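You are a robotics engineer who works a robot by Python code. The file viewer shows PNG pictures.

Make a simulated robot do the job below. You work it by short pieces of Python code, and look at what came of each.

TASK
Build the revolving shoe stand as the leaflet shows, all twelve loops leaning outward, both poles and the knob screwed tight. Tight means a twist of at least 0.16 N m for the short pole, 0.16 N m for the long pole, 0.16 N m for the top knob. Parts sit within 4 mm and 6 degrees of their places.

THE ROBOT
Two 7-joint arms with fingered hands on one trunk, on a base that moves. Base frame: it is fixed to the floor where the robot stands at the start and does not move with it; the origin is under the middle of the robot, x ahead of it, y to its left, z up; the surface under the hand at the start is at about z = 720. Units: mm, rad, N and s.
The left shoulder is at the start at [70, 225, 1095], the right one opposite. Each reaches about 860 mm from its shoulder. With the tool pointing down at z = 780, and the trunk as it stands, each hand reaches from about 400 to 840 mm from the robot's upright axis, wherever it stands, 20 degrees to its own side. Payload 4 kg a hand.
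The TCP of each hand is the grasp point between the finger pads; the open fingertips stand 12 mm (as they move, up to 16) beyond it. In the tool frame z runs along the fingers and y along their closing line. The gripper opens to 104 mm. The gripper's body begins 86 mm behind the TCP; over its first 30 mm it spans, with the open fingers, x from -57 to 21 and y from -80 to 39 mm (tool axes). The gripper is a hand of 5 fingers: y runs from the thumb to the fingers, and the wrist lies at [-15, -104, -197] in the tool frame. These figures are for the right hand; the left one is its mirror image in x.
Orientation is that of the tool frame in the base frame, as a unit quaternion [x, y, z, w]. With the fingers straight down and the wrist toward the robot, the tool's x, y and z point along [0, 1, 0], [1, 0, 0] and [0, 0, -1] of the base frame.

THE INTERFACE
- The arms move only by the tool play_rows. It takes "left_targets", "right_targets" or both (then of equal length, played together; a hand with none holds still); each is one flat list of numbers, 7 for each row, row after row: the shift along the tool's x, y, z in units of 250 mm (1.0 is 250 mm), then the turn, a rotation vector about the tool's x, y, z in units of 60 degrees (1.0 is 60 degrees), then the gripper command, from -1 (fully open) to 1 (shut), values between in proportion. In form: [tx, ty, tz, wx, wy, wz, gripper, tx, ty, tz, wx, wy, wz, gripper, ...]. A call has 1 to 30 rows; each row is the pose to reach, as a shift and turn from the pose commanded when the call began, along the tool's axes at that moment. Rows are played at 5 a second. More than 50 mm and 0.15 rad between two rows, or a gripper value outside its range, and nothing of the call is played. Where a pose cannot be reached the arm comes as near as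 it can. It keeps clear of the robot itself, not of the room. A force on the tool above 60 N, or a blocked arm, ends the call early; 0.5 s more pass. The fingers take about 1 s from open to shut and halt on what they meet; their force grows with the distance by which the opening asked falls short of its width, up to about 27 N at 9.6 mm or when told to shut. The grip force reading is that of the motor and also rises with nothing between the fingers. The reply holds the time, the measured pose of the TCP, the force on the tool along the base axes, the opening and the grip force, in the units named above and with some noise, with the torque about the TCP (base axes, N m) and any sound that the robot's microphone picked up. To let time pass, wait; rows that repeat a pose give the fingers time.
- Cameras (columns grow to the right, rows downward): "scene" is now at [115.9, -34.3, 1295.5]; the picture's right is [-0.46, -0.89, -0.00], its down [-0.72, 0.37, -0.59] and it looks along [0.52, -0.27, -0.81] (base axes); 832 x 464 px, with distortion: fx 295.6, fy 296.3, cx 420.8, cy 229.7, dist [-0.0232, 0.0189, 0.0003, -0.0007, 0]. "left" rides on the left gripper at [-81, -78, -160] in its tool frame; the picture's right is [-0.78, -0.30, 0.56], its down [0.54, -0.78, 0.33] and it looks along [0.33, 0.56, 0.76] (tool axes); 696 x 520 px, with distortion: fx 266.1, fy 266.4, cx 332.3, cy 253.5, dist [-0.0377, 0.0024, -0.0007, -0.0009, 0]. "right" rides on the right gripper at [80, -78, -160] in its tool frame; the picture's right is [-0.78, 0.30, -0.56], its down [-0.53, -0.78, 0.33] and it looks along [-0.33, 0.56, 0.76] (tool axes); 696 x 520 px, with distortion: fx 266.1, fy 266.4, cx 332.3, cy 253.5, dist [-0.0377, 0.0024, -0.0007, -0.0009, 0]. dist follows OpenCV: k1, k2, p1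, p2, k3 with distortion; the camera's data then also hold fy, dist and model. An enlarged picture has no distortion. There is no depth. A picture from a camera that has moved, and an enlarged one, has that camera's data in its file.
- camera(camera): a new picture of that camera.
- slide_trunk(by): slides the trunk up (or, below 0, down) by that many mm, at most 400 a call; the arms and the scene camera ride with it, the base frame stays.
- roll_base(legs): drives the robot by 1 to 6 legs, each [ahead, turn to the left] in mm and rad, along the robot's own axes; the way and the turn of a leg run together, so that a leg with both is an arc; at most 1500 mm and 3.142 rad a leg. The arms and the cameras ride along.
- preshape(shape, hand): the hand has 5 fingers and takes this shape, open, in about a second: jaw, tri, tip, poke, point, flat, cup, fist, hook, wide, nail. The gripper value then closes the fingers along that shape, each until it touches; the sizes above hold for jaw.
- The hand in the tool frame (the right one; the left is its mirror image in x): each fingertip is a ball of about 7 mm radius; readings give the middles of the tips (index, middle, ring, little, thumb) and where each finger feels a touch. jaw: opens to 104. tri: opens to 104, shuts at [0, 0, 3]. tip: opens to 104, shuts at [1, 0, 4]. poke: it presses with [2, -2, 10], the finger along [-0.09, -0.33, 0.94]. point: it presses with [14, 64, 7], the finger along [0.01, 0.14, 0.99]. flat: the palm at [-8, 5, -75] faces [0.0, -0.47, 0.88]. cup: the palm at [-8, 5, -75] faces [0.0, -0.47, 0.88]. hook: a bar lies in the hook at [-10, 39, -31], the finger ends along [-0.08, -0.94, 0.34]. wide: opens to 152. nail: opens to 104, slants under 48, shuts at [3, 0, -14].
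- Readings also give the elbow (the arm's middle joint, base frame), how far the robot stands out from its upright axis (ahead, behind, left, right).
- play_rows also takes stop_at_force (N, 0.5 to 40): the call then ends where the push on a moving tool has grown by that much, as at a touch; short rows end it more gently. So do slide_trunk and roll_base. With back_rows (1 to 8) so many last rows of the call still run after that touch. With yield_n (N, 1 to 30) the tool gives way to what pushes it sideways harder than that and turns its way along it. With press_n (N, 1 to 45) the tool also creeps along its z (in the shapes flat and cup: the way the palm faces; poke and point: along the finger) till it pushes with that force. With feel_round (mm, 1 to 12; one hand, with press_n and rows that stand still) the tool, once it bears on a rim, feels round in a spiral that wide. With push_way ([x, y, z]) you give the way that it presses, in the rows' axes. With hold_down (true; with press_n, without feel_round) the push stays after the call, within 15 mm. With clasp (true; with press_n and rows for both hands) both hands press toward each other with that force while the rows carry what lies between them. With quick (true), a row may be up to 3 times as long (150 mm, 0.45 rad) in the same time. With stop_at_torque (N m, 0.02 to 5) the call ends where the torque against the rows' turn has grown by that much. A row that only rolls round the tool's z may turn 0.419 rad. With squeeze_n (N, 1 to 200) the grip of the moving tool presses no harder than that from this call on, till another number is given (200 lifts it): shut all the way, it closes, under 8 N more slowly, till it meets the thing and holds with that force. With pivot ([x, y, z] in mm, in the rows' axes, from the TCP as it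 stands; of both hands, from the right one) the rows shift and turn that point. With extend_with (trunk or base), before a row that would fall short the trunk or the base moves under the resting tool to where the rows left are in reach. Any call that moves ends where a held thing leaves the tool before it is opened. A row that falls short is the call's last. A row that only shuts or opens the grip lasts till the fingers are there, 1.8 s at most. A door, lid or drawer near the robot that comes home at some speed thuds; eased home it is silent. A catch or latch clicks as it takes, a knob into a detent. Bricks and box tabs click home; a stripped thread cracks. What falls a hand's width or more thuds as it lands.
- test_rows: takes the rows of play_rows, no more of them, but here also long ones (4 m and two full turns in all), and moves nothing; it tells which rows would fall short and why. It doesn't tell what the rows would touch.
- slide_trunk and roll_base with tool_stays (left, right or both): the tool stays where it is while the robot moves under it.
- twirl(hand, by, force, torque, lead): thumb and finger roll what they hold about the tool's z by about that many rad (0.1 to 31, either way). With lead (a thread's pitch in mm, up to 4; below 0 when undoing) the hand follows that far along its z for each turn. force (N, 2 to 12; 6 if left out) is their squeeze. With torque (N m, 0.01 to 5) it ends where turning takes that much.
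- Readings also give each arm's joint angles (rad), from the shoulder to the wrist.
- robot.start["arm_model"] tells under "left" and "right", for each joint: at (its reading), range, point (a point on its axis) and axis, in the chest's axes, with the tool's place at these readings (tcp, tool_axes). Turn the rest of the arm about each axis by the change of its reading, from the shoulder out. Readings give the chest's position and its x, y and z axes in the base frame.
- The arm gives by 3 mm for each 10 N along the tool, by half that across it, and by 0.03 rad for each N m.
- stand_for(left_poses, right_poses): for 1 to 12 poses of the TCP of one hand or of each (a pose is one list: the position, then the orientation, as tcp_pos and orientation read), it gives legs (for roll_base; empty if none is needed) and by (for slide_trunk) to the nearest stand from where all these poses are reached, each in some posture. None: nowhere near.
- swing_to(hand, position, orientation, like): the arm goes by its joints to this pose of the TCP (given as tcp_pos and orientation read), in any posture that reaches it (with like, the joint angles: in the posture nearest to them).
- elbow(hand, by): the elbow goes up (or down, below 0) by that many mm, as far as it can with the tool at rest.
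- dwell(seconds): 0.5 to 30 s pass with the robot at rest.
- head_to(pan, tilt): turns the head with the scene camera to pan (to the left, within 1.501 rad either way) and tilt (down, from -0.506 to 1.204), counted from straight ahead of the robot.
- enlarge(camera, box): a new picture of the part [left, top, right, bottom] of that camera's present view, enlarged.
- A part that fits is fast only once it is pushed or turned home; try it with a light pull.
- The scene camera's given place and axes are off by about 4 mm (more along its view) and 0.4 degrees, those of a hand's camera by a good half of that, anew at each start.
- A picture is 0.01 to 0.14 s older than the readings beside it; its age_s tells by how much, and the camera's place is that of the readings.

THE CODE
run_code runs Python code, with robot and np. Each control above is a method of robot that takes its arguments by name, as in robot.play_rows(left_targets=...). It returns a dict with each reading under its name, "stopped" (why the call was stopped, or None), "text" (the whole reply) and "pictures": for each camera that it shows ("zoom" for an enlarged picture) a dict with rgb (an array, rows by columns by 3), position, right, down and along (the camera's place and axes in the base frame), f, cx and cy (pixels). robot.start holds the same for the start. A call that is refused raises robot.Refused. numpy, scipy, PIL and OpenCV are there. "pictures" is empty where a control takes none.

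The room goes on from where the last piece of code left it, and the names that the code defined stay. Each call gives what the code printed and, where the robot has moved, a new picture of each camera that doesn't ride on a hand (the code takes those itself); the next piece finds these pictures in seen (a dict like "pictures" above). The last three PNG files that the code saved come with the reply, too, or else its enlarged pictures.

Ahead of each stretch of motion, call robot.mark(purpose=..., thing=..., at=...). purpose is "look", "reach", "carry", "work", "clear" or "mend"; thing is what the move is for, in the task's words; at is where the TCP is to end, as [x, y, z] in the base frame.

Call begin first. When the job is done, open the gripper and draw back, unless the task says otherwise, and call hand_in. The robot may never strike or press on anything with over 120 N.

Request:
begin()

```text
The code runs in /workdir/runs/start0.
clock: 0.0
left_tcp_pos: [577.3, -65.7, 950.4]
left_orientation: [0.707, 0.708, 0.0, 0.0]
left_contact_force: [-0.6, -0.3, 0.5]
left_wrist_torque: [0.01, 0.04, -0.02]
left_width: 103.6
left_finger_force: 0.1
left_shape: jaw
left_fingertips: [[-5.3, 58.0, 2.6], [11.1, 59.1, 4.1], [27.3, 59.9, -0.5], [43.2, 57.1, -19.0], [-0.4, -58.8, 1.8]]
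left_joint angles: [1.763, 0.131, -1.642, 1.518, -2.018, 1.428, -1.703]
left_elbow: [392.0, 247.4, 1154.9]
right_tcp_pos: [310.0, -409.9, 925.3]
right_orientation: [0.707, 0.707, 0.0, 0.0]
right_contact_force: [0.0, -0.8, -1.2]
right_wrist_torque: [0.01, 0.01, 0.01]
right_width: 103.5
right_finger_force: 0.0
right_shape: jaw
right_fingertips: [[4.9, 57.6, 2.9], [-10.4, 58.7, 3.6], [-27.4, 59.1, -0.4], [-42.7, 56.9, -19.8], [-0.1, -59.1, 2.0]]
right_joint angles: [-0.38, 0.826, 1.03, 2.492, 1.255, -1.784, 0.243]
right_elbow: [0.9, -476.1, 893.6]
trunk travel left (down, up): [-590.0, 350.0]
robot x, y, heading: [-1.7, 0.7, -0.004]
stands out: [653.0, 270.0, 308.0, 553.0]
chest position: [0.9, 0.0, 1094.5]
chest axes: [[1.0, 0.0, -0.0001], [0.0, 1.0, 0.0002], [0.0001, -0.0002, 1.0]]
head pan, tilt: [-0.476, 0.941]
at 0 s; pictures: scene
```

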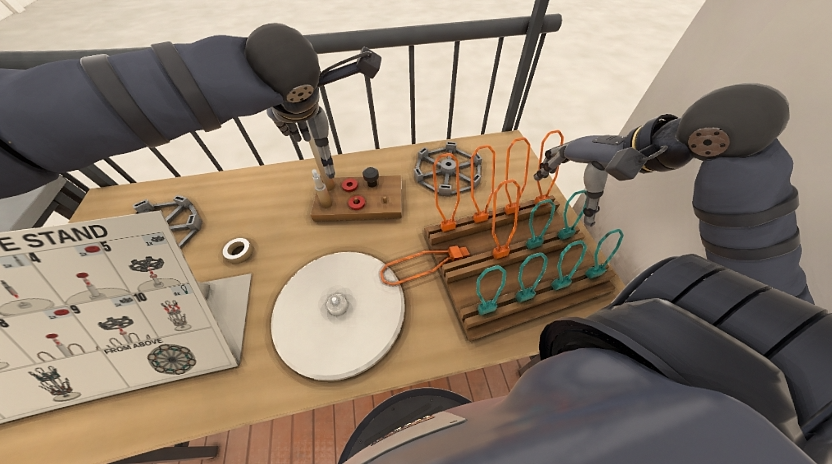

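```python
import numpy as np, cv2
from PIL import Image
print(robot.start.keys())
def save(p,name):
    Image.fromarray(p['rgb']).save(name)
r=robot.enlarge(camera='scene',box=[0,200,260,430]); save(r['pictures']['zoom'],'a.png')
print({k:v for k,v in r['pictures']['zoom'].items() if k!='rgb'}, r['pictures']['zoom']['rgb'].shape)
r=robot.enlarge(camera='scene',box=[290,130,500,250]); save(r['pictures']['zoom'],'b.png')
r=robot.enlarge(camera='scene',box=[370,120,640,350]); save(r['pictures']['zoom'],'c.png')
print(robot.start['arm_model'])
```

```text
dict_keys(['stopped', 'text', 'clock', 'left_tcp_pos', 'left_orientation', 'left_contact_force', 'left_wrist_torque', 'left_width', 'left_finger_force', 'left_shape', 'left_fingertips', 'left_joint angles', 'left_elbow', 'right_tcp_pos', 'right_orientation', 'right_contact_force', 'right_wrist_torque', 'right_width', 'right_finger_force', 'right_shape', 'right_fingertips', 'right_joint angles', 'right_elbow', 'trunk travel left (down, up)', 'robot x, y, heading', 'stands out', 'chest position', 'chest axes', 'head pan, tilt', 'pictures', 'arm_model'])
{'position': array([ 115.9,  -34.3, 1295.5]), 'right': array([-4.594e-01, -8.882e-01, -1.000e-04]), 'down': array([-0.7174,  0.3711, -0.5896]), 'along': array([ 0.5238, -0.2708, -0.8077]), 'f': 590.6, 'cx': 857.5, 'cy': 59.4, 'age_s': 0.029} (461, 832, 3)
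{'left': {'at': [1.76348, 0.1309, -1.64305, 1.51896, -2.01708, 1.42681, -1.70362], 'range': [[-1.15192, 2.96706], [-0.40143, 2.56563], [-2.56563, 2.56563], [0.03491, 2.51327], [-2.86234, 2.86234], [-2.00713, 2.00713], [-3.00197, 3.00197]], 'point': [[69.9, 155.2, 0.0], [69.9, 225.2, 0.0], [166.2, 238.1, 18.8], [393.8, 248.5, 61.8], [432.1, 154.8, 62.1], [472.6, -51.9, 54.5], [505.7, -51.9, 10.6]], 'axis': [[0.0, -1.0, 0.0002], [-0.1917, 0.0002, 0.9815], [-0.9731, -0.1306, -0.19], [0.1819, 0.0715, -0.9807], [-0.1918, 0.9808, 0.0359], [0.7914, 0.133, 0.5966], [-0.6019, -0.0007, 0.7986]], 'slides': [False, False, False, False, False, False, False], 'tcp': [577.0, -66.8, -142.7], 'tool_axes': [[-0.0009, 1.0, 0.0002], [1.0, 0.0009, 0.0001], [0.0001, 0.0002, -1.0]]}, 'right': {'at': [-0.37978, 0.82554, 1.02974, 2.49285, 1.25542, -1.7839, 0.24225], 'range': [[-1.15192, 2.96706], [-0.40143, 2.56563], [-2.56563, 2.56563], [0.03491, 2.51327], [-2.86234, 2.86234], [-2.00713, 2.00713], [-3.00197, 3.00197]], 'point': [[69.9, -154.8, 0.1], [69.9, -224.8, 0.1], [45.0, -297.6, -62.2], [1.2, -479.0, -199.8], [72.0, -473.9, -127.7], [204.9, -424.4, 28.3], [238.0, -424.4, -15.6]], 'axis': [[0.0, -1.0, 0.0002], [-0.9288, 0.0001, 0.3705], [-0.2513, -0.7351, -0.6297], [-0.6559, -0.3491, 0.6693], [0.6303, 0.2346, 0.7401], [0.1915, -0.9708, 0.1446], [0.602, -0.0002, -0.7985]], 'slides': [False, False, False, False, False, False, False], 'tcp': [309.4, -409.5, -168.9], 'tool_axes': [[0.0, 1.0, -0.0002], [1.0, 0.0, 0.0002], [0.0002, -0.0002, -1.0]]}}
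at 0 s; pictures: a.png, b.png, c.png
```

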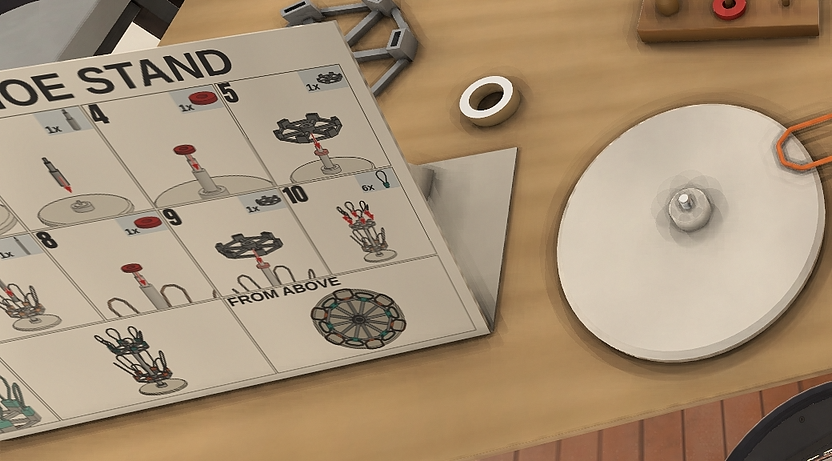

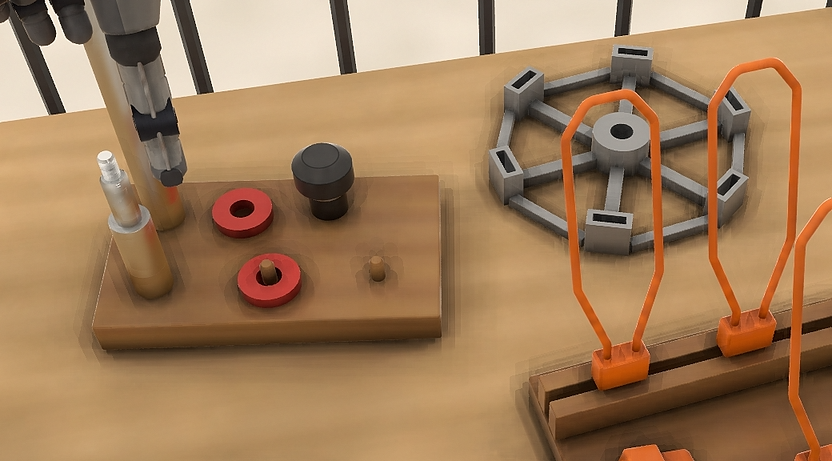

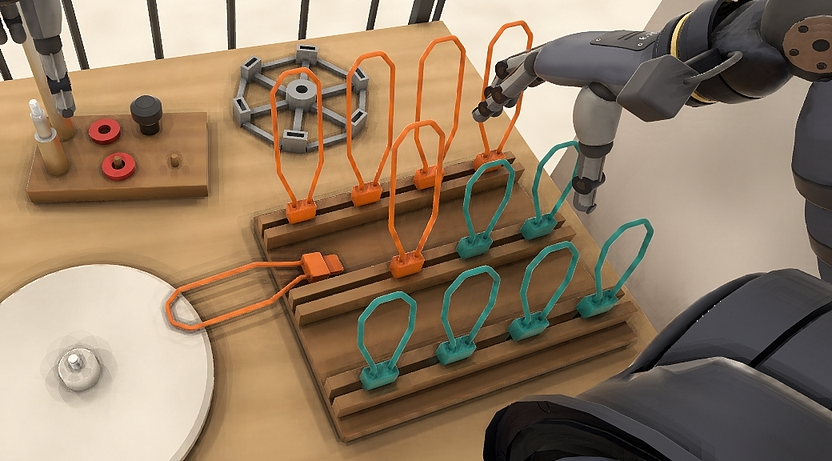

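```python
P0=dict(seen['scene']) if 'seen' in globals() and 'scene' in seen else robot.start['pictures']['scene']
print({k:v for k,v in robot.start['pictures']['scene'].items() if k!='rgb'})
# keep enlarged views from this head pose
Z0={}
for n,b in dict(tray=[300,150,420,230],wheelR=[400,135,500,205],wheelL=[120,180,220,250],base=[260,240,420,390],lying=[370,230,480,300],rack1=[420,120,570,260],rack2=[460,200,630,340],tape=[200,220,280,280]).items():
    Z0[n]=robot.enlarge(camera='scene',box=b)['pictures']['zoom']
Hl=robot.camera(camera='left')['pictures']['left']; Hr=robot.camera(camera='right')['pictures']['right']
save(Hl,'hl.png'); save(Hr,'hr.png')
robot.mark(purpose='look',thing='leaflet',at=[577,-66,950])
r=robot.head_to(pan=0.45,tilt=0.9)
print(r['text'])
```

```text
{'position': array([ 115.9,  -34.3, 1295.5]), 'right': array([-4.594e-01, -8.882e-01, -1.000e-04]), 'down': array([-0.7174,  0.3711, -0.5896]), 'along': array([ 0.5238, -0.2708, -0.8077]), 'f': 295.6, 'cx': 420.8, 'cy': 229.7, 'fy': 296.3, 'dist': array([-0.0232,  0.0189,  0.0003, -0.0007,  0.    ]), 'model': 'radial', 'age_s': 0.029}
clock: 1.6
left_tcp_pos: [577.3, -65.7, 950.4]
left_orientation: [0.707, 0.708, 0.0, 0.0]
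left_contact_force: [0.2, -0.1, 0.7]
left_wrist_torque: [0.02, 0.02, -0.03]
left_width: 103.6
left_finger_force: 0.1
left_shape: jaw
left_fingertips: [[-5.3, 58.0, 2.6], [11.1, 59.1, 4.1], [27.3, 59.9, -0.5], [43.2, 57.1, -19.0], [-0.4, -58.8, 1.8]]
left_joint angles: [1.763, 0.131, -1.642, 1.518, -2.018, 1.428, -1.703]
left_elbow: [392.0, 247.4, 1154.9]
right_tcp_pos: [310.0, -409.9, 925.3]
right_orientation: [0.707, 0.707, 0.0, 0.0]
right_contact_force: [-0.2, -0.3, 0.3]
right_wrist_torque: [0.01, 0.04, 0.01]
right_width: 103.5
right_finger_force: 0.1
right_shape: jaw
right_fingertips: [[4.9, 57.6, 2.9], [-10.4, 58.7, 3.6], [-27.4, 59.1, -0.4], [-42.7, 56.9, -19.8], [-0.1, -59.1, 2.0]]
right_joint angles: [-0.38, 0.826, 1.03, 2.492, 1.255, -1.784, 0.243]
right_elbow: [0.9, -476.1, 893.6]
trunk travel left (down, up): [-590.0, 350.0]
robot x, y, heading: [-1.7, 0.7, -0.004]
stands out: [653.0, 270.0, 308.0, 553.0]
chest position: [0.9, 0.0, 1094.5]
chest axes: [[1.0, 0.0, -0.0001], [0.0, 1.0, 0.0002], [0.0001, -0.0002, 1.0]]
head pan, tilt: [0.45, 0.901]
at 2 s; pictures: scene, hl.png, hr.png
```

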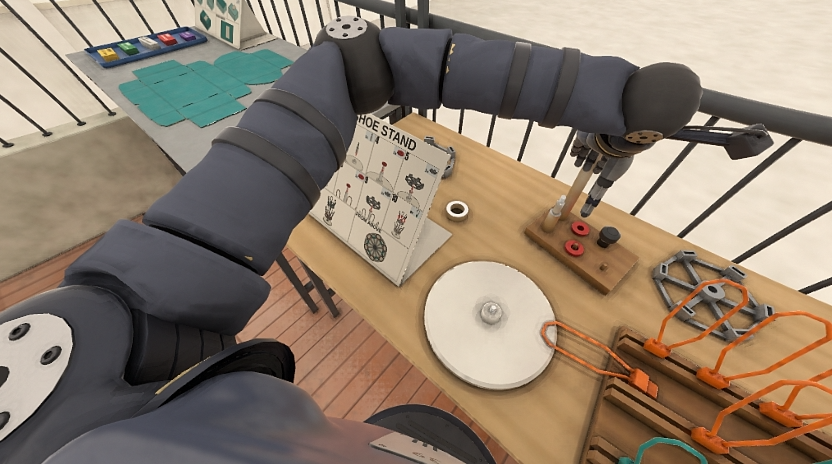

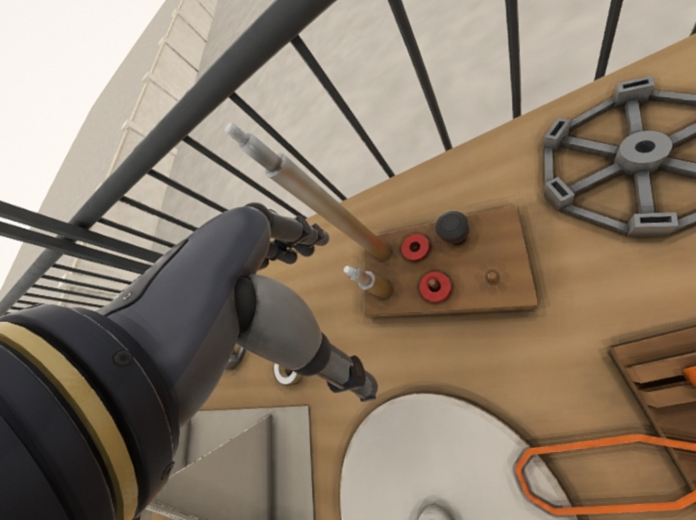

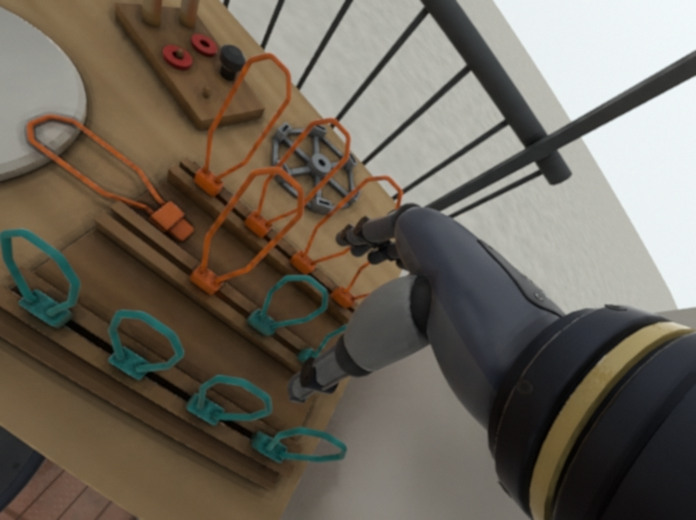

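```python
P1=seen['scene']
print({k:v for k,v in P1.items() if k!='rgb'})
Z1={}
for n,b in dict(leaf=[290,100,470,300],tray=[510,150,660,300],base=[410,250,570,400],wheelR=[640,240,790,350],lying=[530,310,680,410]).items():
    Z1[n]=robot.enlarge(camera='scene',box=b)['pictures']['zoom']
save(Z1['leaf'],'a.png');save(Z1['tray'],'b.png');save(Z1['base'],'c.png')
```

```text
{'position': array([ 118.7,   33. , 1298.4]), 'right': array([ 4.357e-01, -9.001e-01, -2.000e-04]), 'down': array([-0.7058, -0.3416, -0.6206]), 'along': array([ 0.5585,  0.2706, -0.7841]), 'f': 295.6, 'cx': 420.8, 'cy': 229.7, 'fy': 296.3, 'dist': array([-0.0232,  0.0189,  0.0003, -0.0007,  0.    ]), 'model': 'radial', 'age_s': 0.044}
at 2 s; pictures: a.png, b.png, c.png
```

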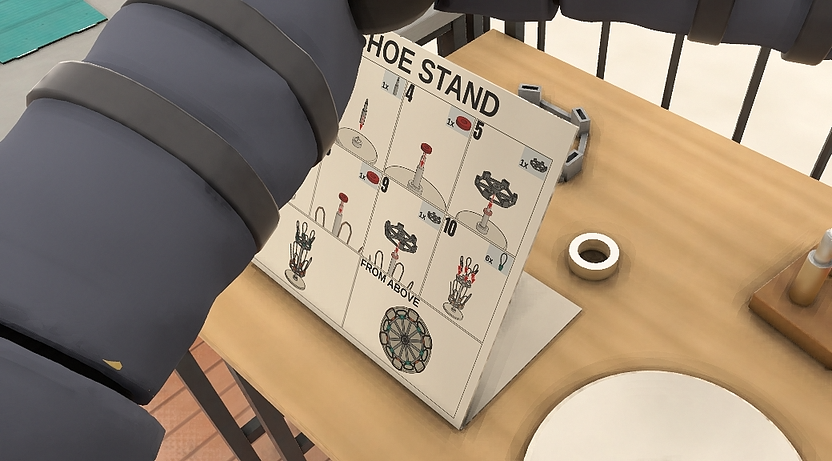

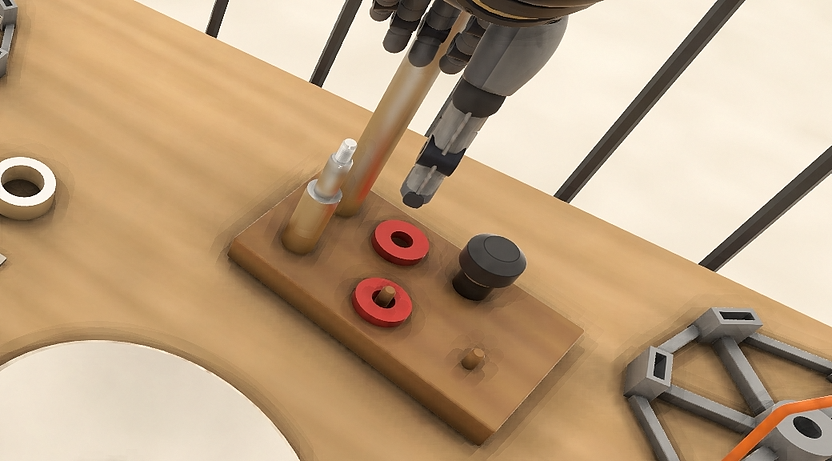

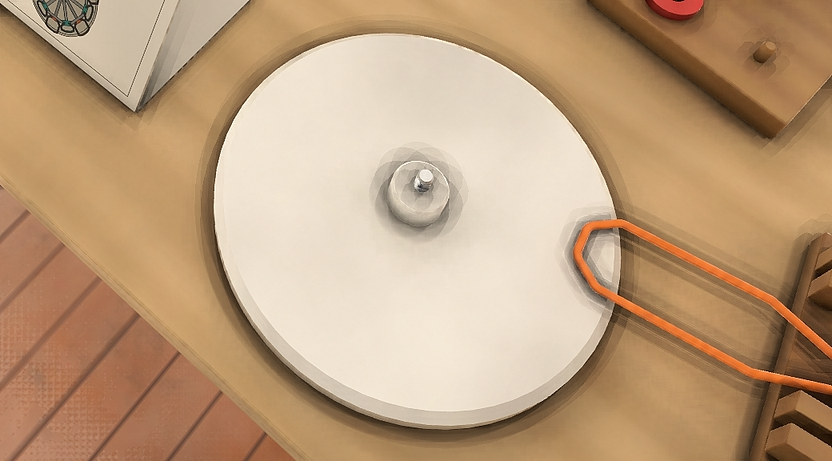

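```python
from scipy.spatial.transform import Rotation as Rot, Slerp
np.set_printoptions(precision=1,suppress=True,linewidth=160)
P0=robot.start['pictures']['scene']
def ray(p,u,v):
    fx=p['f']; fy=p.get('fy',fx)
    if p.get('dist') is not None:
        K=np.array([[fx,0,p['cx']],[0,fy,p['cy']],[0,0,1]])
        x,y=cv2.undistortPoints(np.array([[[u,v]]],float),K,np.array(p['dist'],float))[0,0]
    else:
        x=(u-p['cx'])/fx; y=(v-p['cy'])/fy
    d=np.array(p['along'])+x*np.array(p['right'])+y*np.array(p['down'])
    return np.array(p['position'],float), d/np.linalg.norm(d)
def onz(p,u,v,z):
    o,d=ray(p,u,v); return o+d*(z-o[2])/d[2]
def proj(p,X):
    X=np.atleast_2d(np.array(X,float))-np.array(p['position'])
    c=np.stack([X@np.array(p['right']),X@np.array(p['down']),X@np.array(p['along'])],1)
    x=c[:,0]/c[:,2]; y=c[:,1]/c[:,2]
    if p.get('dist') is not None:
        k1,k2,p1,p2,k3=p['dist']; r2=x*x+y*y; f=1+k1*r2+k2*r2*r2+k3*r2**3
        x,y=x*f+2*p1*x*y+p2*(r2+2*x*x), y*f+p1*(r2+2*y*y)+2*p2*x*y
    out=np.stack([x*p['f']+p['cx'],y*p.get('fy',p['f'])+p['cy']],1)
    return out[0] if len(out)==1 else out
def tri(*obs):
    A=np.zeros((3,3));b=np.zeros(3);rs=[]
    for p,u,v in obs:
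        o,d=ray(p,u,v);M=np.eye(3)-np.outer(d,d);A+=M;b+=M@o;rs.append((o,M))
    X=np.linalg.solve(A,b)
    return X,np.array([np.linalg.norm(M@(X-o)) for o,M in rs])
print('leaf corner',onz(P0,238,367,720),onz(P0,250,274,720),onz(P1,400,286,720))
print('leaf top', tri((P0,161,211),(P1,450,154)))
print('stud',tri((P0,336,298),(P1,491,309)))
print('tape',onz(P0,236,250,730), 'wheelL',onz(P0,165,212,735),'wheelR',onz(P0,448,165,740))
print('table corners',onz(P0,517,130,720),onz(P0,92,189,720),onz(P0,0,462,720),onz(P0,540,356,720),onz(P1,288,248,720),onz(P1,414,113,720))
print('short top',tri((P0,314,172),(P1,563,196),(Hl,347,269)))
print('knob',tri((P0,371,172),(P1,611,234),(Hl,452,224),(Hr,233,55)))
print('washers',tri((P0,350,184),(P1,580,228),(Hl,415,246),(Hr,205,43)),tri((P0,357,202),(P1,574,247),(Hl,435,287),(Hr,177,56)))
print('long top',onz(Hl,230,128,950),onz(Hl,380,252,740))
for n in ['tray','wheelR','wheelL']: save(Z0[n],n+'.png')
```

```text
leaf corner [368.5 207.3 720. ] [554.3 158.7 720. ] [371.1 205.5 720. ]
leaf top (array([535.8, 176.5, 964.5]), array([0.4, 0.4]))
stud (array([417.8,  10.1, 705.7]), array([3.9, 3.9]))
tape [624.7 174.2 730. ] wheelL [817.6 313.6 735. ] wheelR [ 638.3 -389.4  740. ]
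table corners [ 698.8 -684.1  720. ] [1012.6  491.2  720. ] [397.9 521.6 720. ] [ 132.  -290.6  720. ] [342.7 493.7 720. ] [1006.9  490.6  720. ]
short top (array([657.3, -46.4, 846.9]), array([2.9, 0.4, 3.3]))
knob (array([ 666.6, -175.3,  780.7]), array([2.7, 3.9, 4. , 2.5]))
washers (array([ 685.1, -119.4,  749.3]), array([2.9, 3.1, 3.5, 2. ])) (array([ 618.6, -114.1,  748.4]), array([3. , 0.9, 2.5, 1.6]))
long top [933.1  10.5 950. ] [718.1 -65.7 740. ]
at 2 s; pictures: tray.png, wheelR.png, wheelL.png
```

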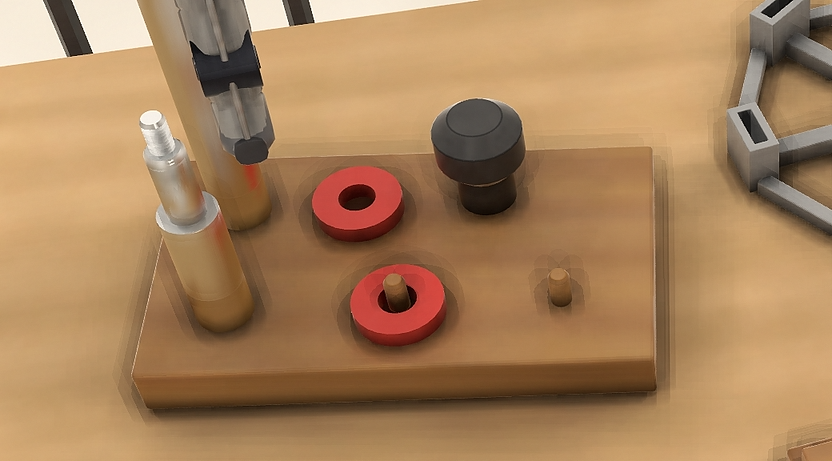

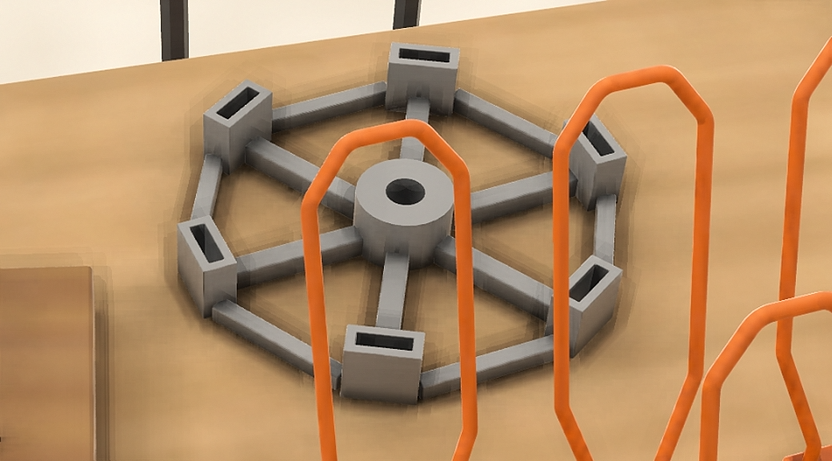

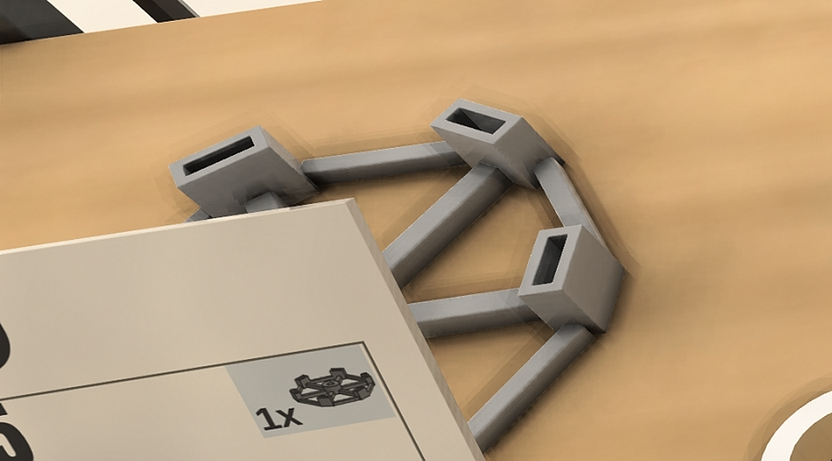

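```python
robot.mark(purpose='look',thing='leaflet',at=[577,-66,950])
r=robot.elbow(hand='left',by=100)
print(r['text'])
```

```text
clock: 2.9
left_tcp_pos: [577.7, -65.6, 950.1]
left_orientation: [0.707, 0.708, 0.0, 0.0]
left_contact_force: [0.5, 0.3, 0.0]
left_wrist_torque: [-0.02, 0.0, -0.01]
left_width: 103.7
left_finger_force: 0.0
left_shape: jaw
left_fingertips: [[-5.3, 58.0, 2.6], [11.1, 59.1, 4.1], [27.3, 59.9, -0.5], [43.2, 57.1, -19.0], [-0.4, -58.8, 1.8]]
left_joint angles: [2.115, 0.023, -2.087, 1.518, -1.656, 1.051, -1.597]
left_elbow: [358.0, 216.1, 1256.8]
right_tcp_pos: [310.4, -409.9, 925.1]
right_orientation: [0.707, 0.707, 0.0, 0.0]
right_contact_force: [-0.4, 0.5, 0.0]
right_wrist_torque: [-0.02, -0.01, 0.0]
right_width: 103.5
right_finger_force: 0.2
right_shape: jaw
right_fingertips: [[4.9, 57.6, 2.9], [-10.4, 58.7, 3.6], [-27.4, 59.1, -0.4], [-42.7, 56.9, -19.8], [-0.1, -59.1, 2.0]]
right_joint angles: [-0.379, 0.826, 1.03, 2.492, 1.255, -1.784, 0.243]
right_elbow: [0.0, -480.2, 893.8]
trunk travel left (down, up): [-590.0, 350.0]
robot x, y, heading: [-1.7, 0.7, -0.004]
stands out: [654.0, 270.0, 308.0, 553.0]
chest position: [1.2, 0.3, 1094.3]
chest axes: [[1.0, 0.0, -0.0004], [0.0, 1.0, -0.0001], [0.0004, 0.0001, 1.0]]
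head pan, tilt: [0.45, 0.901]
at 3 s; pictures: scene
```

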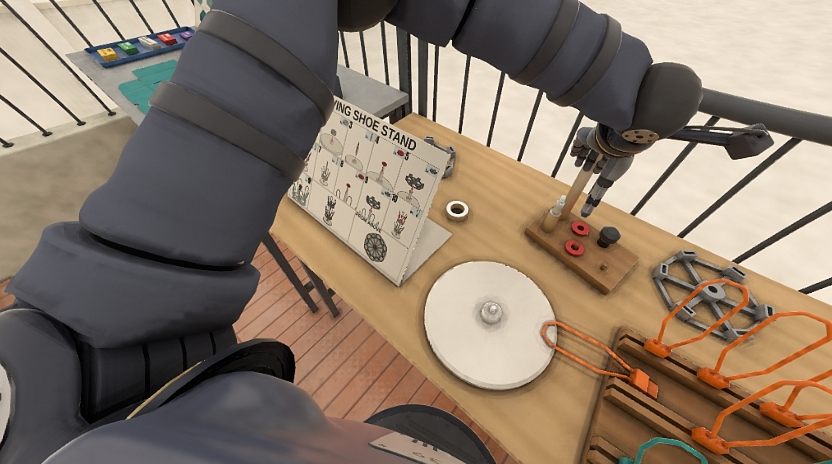

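```python
P2=seen['scene']
Z2={}
Z2['l']=robot.enlarge(camera='scene',box=[270,95,410,175])['pictures']['zoom']
Z2['m']=robot.enlarge(camera='scene',box=[270,160,410,240])['pictures']['zoom']
Z2['n']=robot.enlarge(camera='scene',box=[310,205,450,285])['pictures']['zoom']
save(Z2['l'],'a.png');save(Z2['m'],'b.png');save(Z2['n'],'c.png')
```

```text
at 3 s; pictures: a.png, b.png, c.png
```

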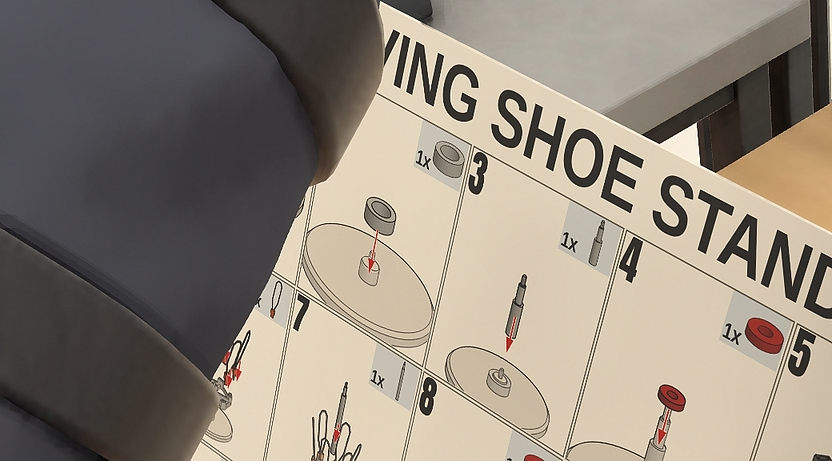

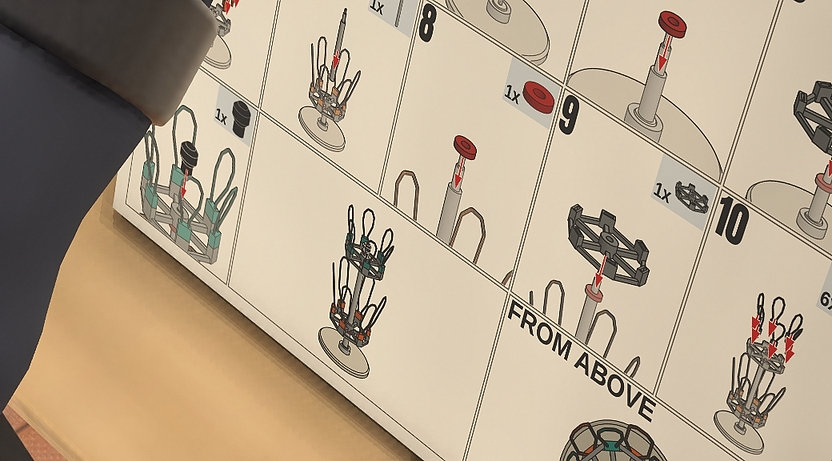

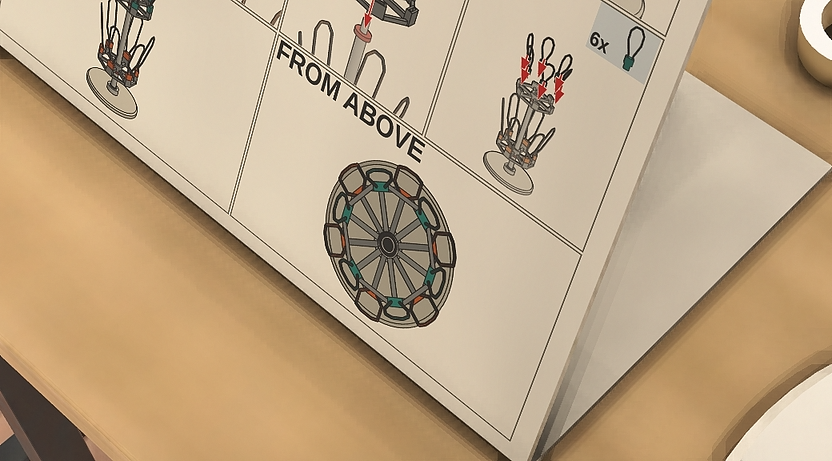

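```python
robot.mark(purpose='look',thing='leaflet and parts',at=[577,-66,950])
r=robot.head_to(pan=-0.2,tilt=0.9)
P3=r['pictures']['scene'] if r['pictures'] else robot.camera(camera='scene')['pictures']['scene']
print({k:v for k,v in P3.items() if k!='rgb'})
Z3={}
Z3['l']=robot.enlarge(camera='scene',box=[0,190,200,320])['pictures']['zoom']
Z3['m']=robot.enlarge(camera='scene',box=[0,270,220,400])['pictures']['zoom']
save(Z3['l'],'a.png');save(Z3['m'],'b.png')
```

```text
{'position': array([ 124.8,  -15.4, 1298.2]), 'right': array([-0.2, -1. , -0. ]), 'down': array([-0.8,  0.2, -0.6]), 'along': array([ 0.6, -0.1, -0.8]), 'f': 295.6, 'cx': 420.8, 'cy': 229.7, 'fy': 296.3, 'dist': array([-0.,  0.,  0., -0.,  0.]), 'model': 'radial', 'age_s': 0.051}
at 4 s; pictures: scene, a.png, b.png
```

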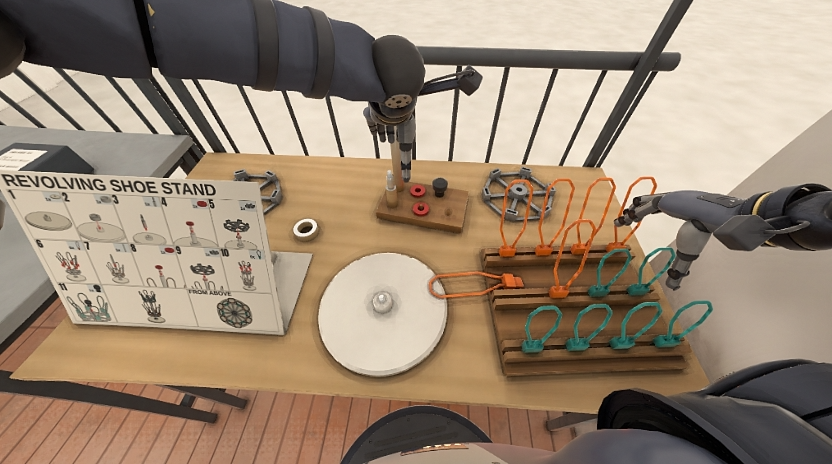

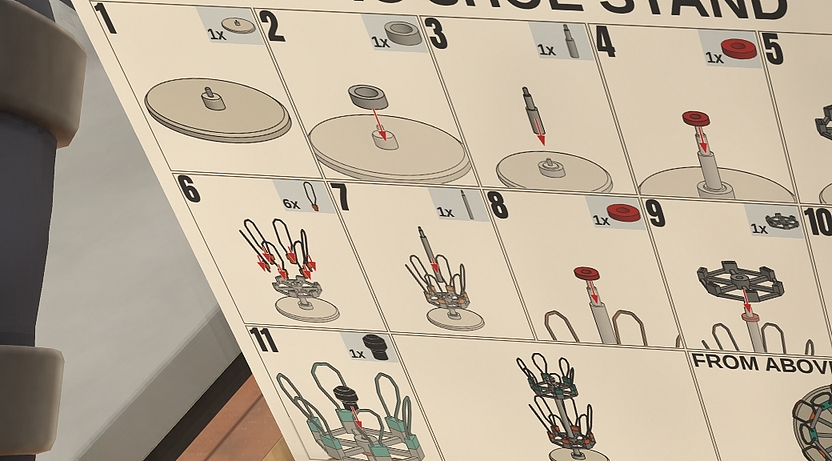

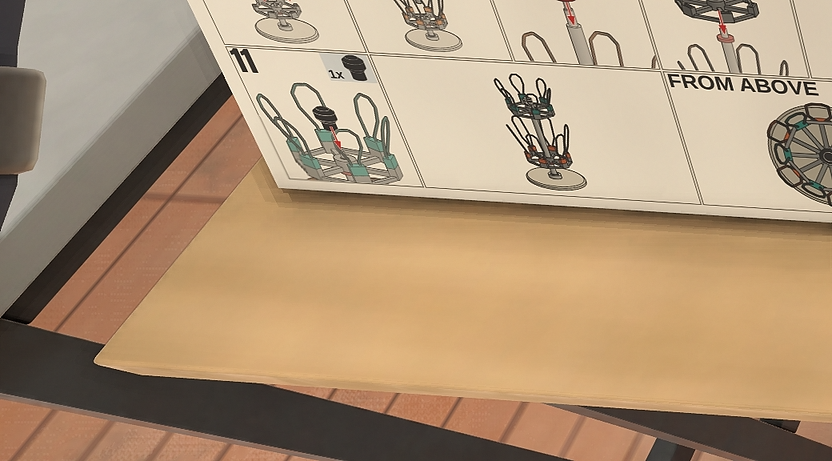

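```python
np.set_printoptions(precision=2,suppress=True,linewidth=160)
def zoom(cam,c,w=139):
    if cam=='scene': h=w*464/832; W,H=832,464
    else: h=w*520/696; W,H=696,520
    l=min(max(c[0]-w/2,0),W-w); t=min(max(c[1]-h/2,0),H-h)
    return robot.enlarge(camera=cam,box=[int(round(l)),int(round(t)),int(round(l+w)),int(round(t+h))])['pictures']['zoom']
Z3['ring']=zoom('scene',(305,230),100)
Z3['boss']=zoom('scene',(382,302),100)
Z3['tray']=zoom('scene',(422,195),139)
for n in ['ring','boss','tray']:
    save(Z3[n],n+'.png'); print(n,Z3[n]['f'],Z3[n]['cx'],Z3[n]['cy'],Z3[n]['rgb'].shape)
```

```text
ring 2427.0 1369.7 228.3 (461, 832, 3)
boss 2427.0 735.4 -363.3 (461, 832, 3)
tray 1744.6 408.6 435.3 (461, 832, 3)
at 4 s; pictures: ring.png, boss.png, tray.png
```

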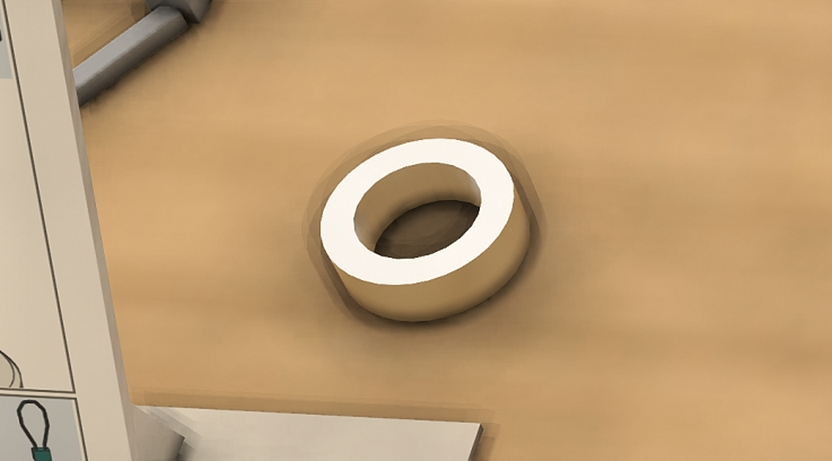

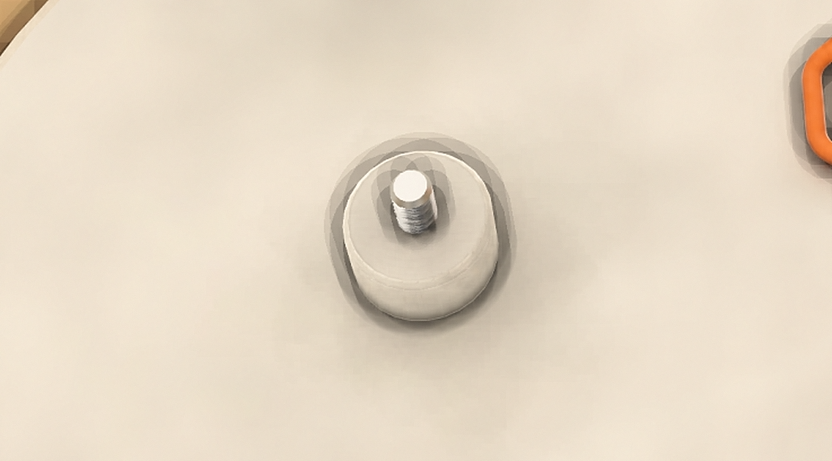

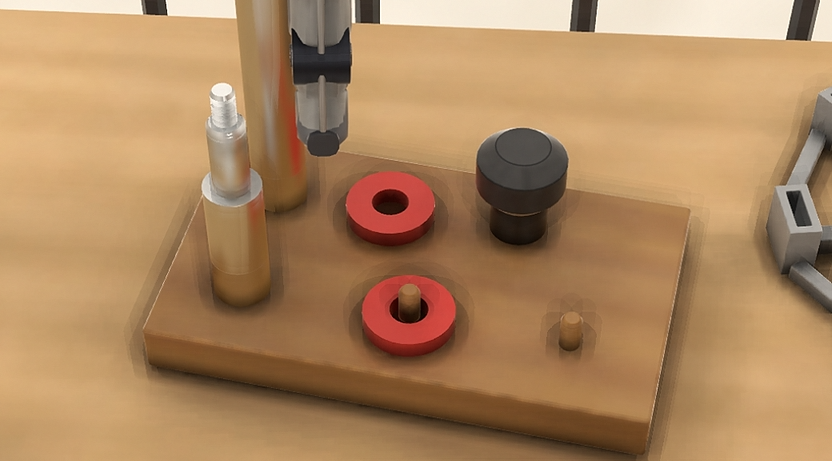

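```python
Z3['lying']=zoom('scene',(480,282),120)
Z3['rackO']=zoom('scene',(575,240),220)
Z3['rackT']=zoom('scene',(610,315),230)
for n in ['lying','rackO','rackT']:
    save(Z3[n],n+'.png')
Z3['wheelR']=zoom('scene',(518,194),120)
Z3['wheelL']=zoom('scene',(255,190),120)
Z3['base']=zoom('scene',(382,312),240)
```

```text
at 4 s; pictures: lying.png, rackO.png, rackT.png
```

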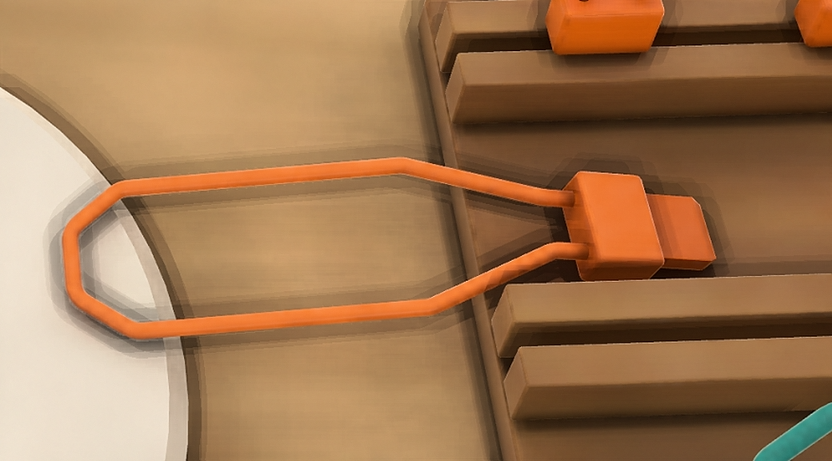

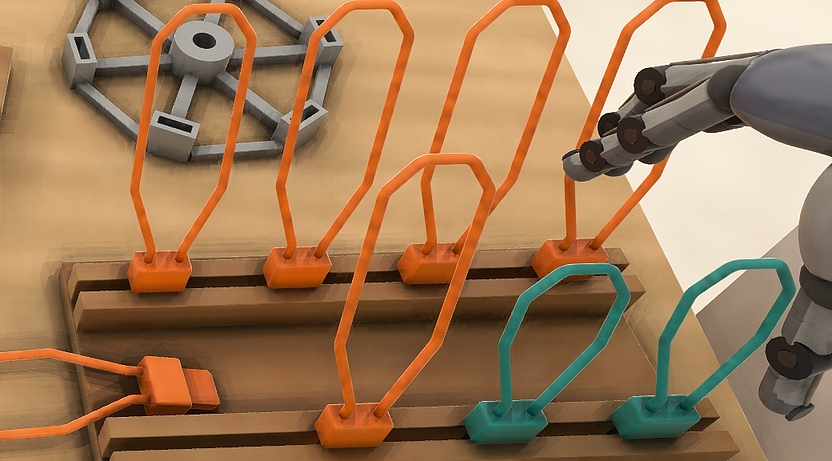

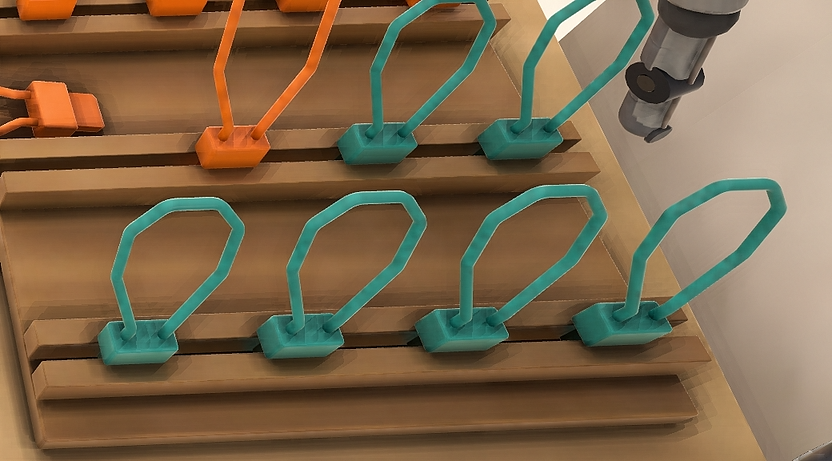

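```python
Hl=robot.camera(camera='left')['pictures']['left']; Hr=robot.camera(camera='right')['pictures']['right']
ZR={};ZL={}
ZR['o']=zoom('right',(265,180),330)
ZR['t']=zoom('right',(180,360),370)
ZR['ly']=zoom('right',(110,170),200)
for n in ['o','t','ly']: save(ZR[n],n+'.png')
ZL['tray']=zoom('left',(430,260),230)
ZL['wheel']=zoom('left',(610,160),200)
ZL['long']=zoom('left',(300,200),240)
ZL['ly']=zoom('left',(580,440),230)
ZL['ring']=zoom('left',(290,372),116)
ZL['base']=zoom('left',(450,450),240)
ZR['tray']=zoom('right',(190,65),170)
ZR['wheel']=zoom('right',(315,165),140)
```

```text
at 4 s; pictures: o.png, t.png, ly.png
```

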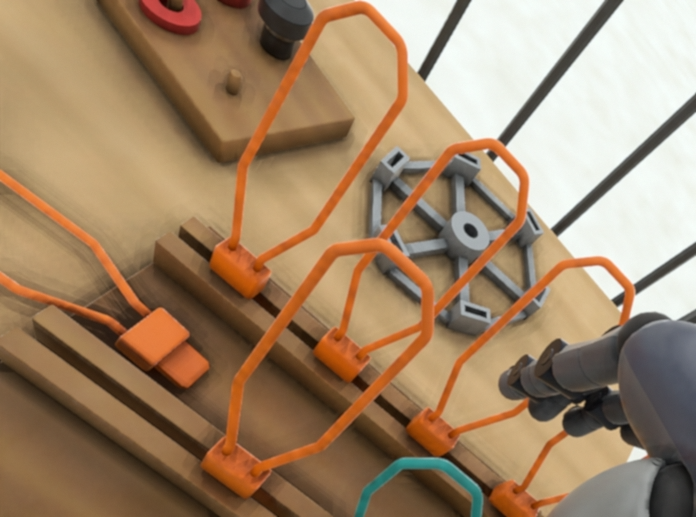

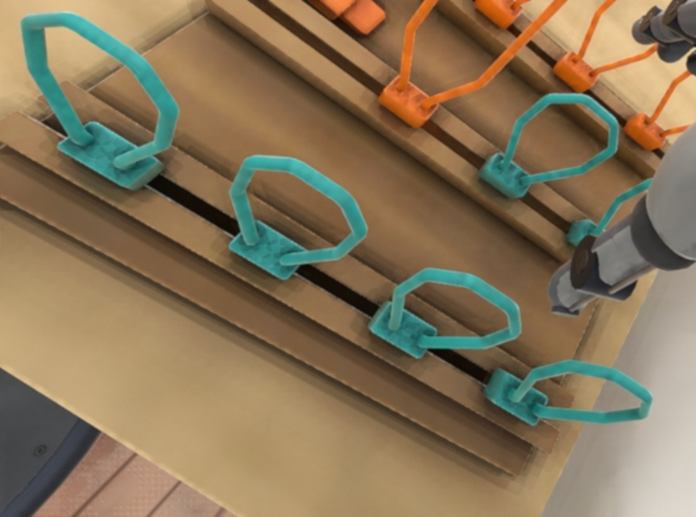

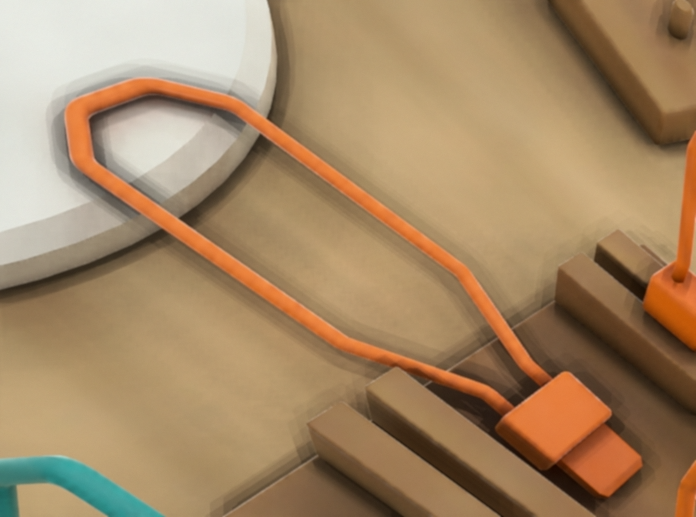

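```python
for n in ['tray','wheel','long']: save(ZL[n],n+'.png')
```

```text
at 4 s; pictures: tray.png, wheel.png, long.png
```

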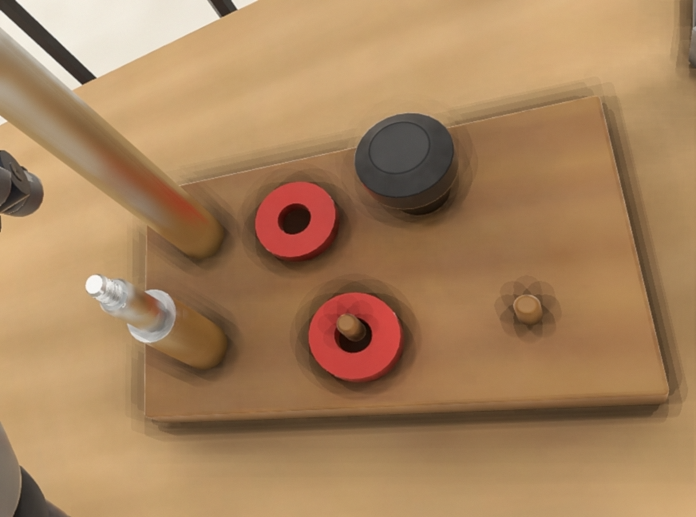

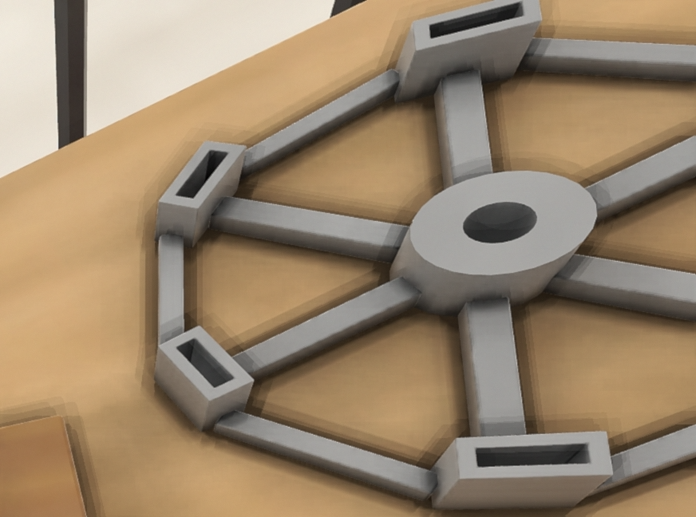

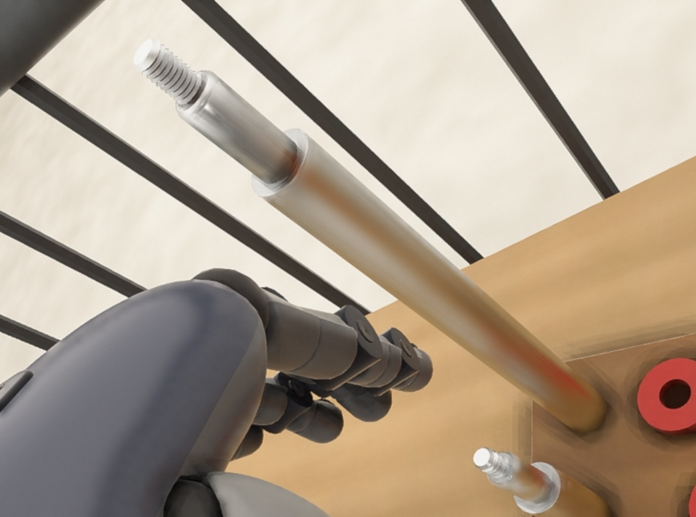

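```python
for n in ['ly','ring','base']: save(ZL[n],n+'.png')
```

```text
at 4 s; pictures: ly.png, ring.png, base.png
```

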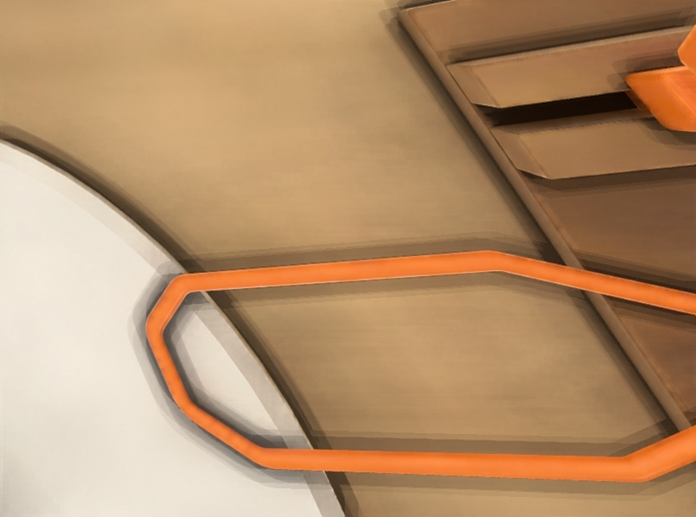

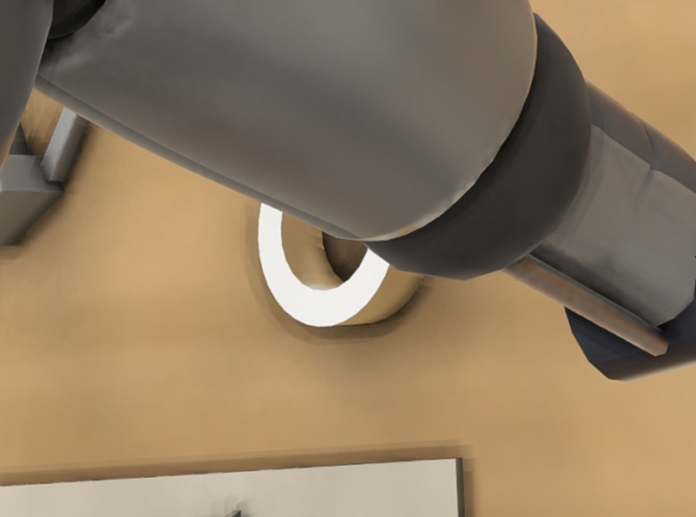

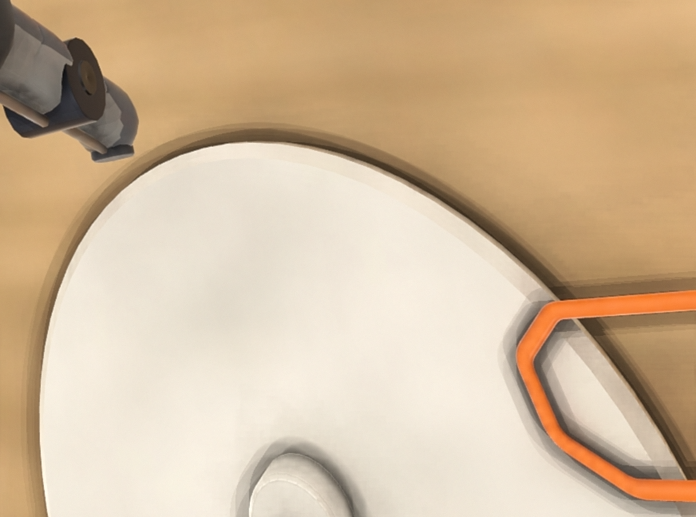

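```python
for n in ['wheelR','wheelL','base']: save(Z3[n],n+'.png')
```

```text
at 4 s; pictures: wheelR.png, wheelL.png, base.png
```

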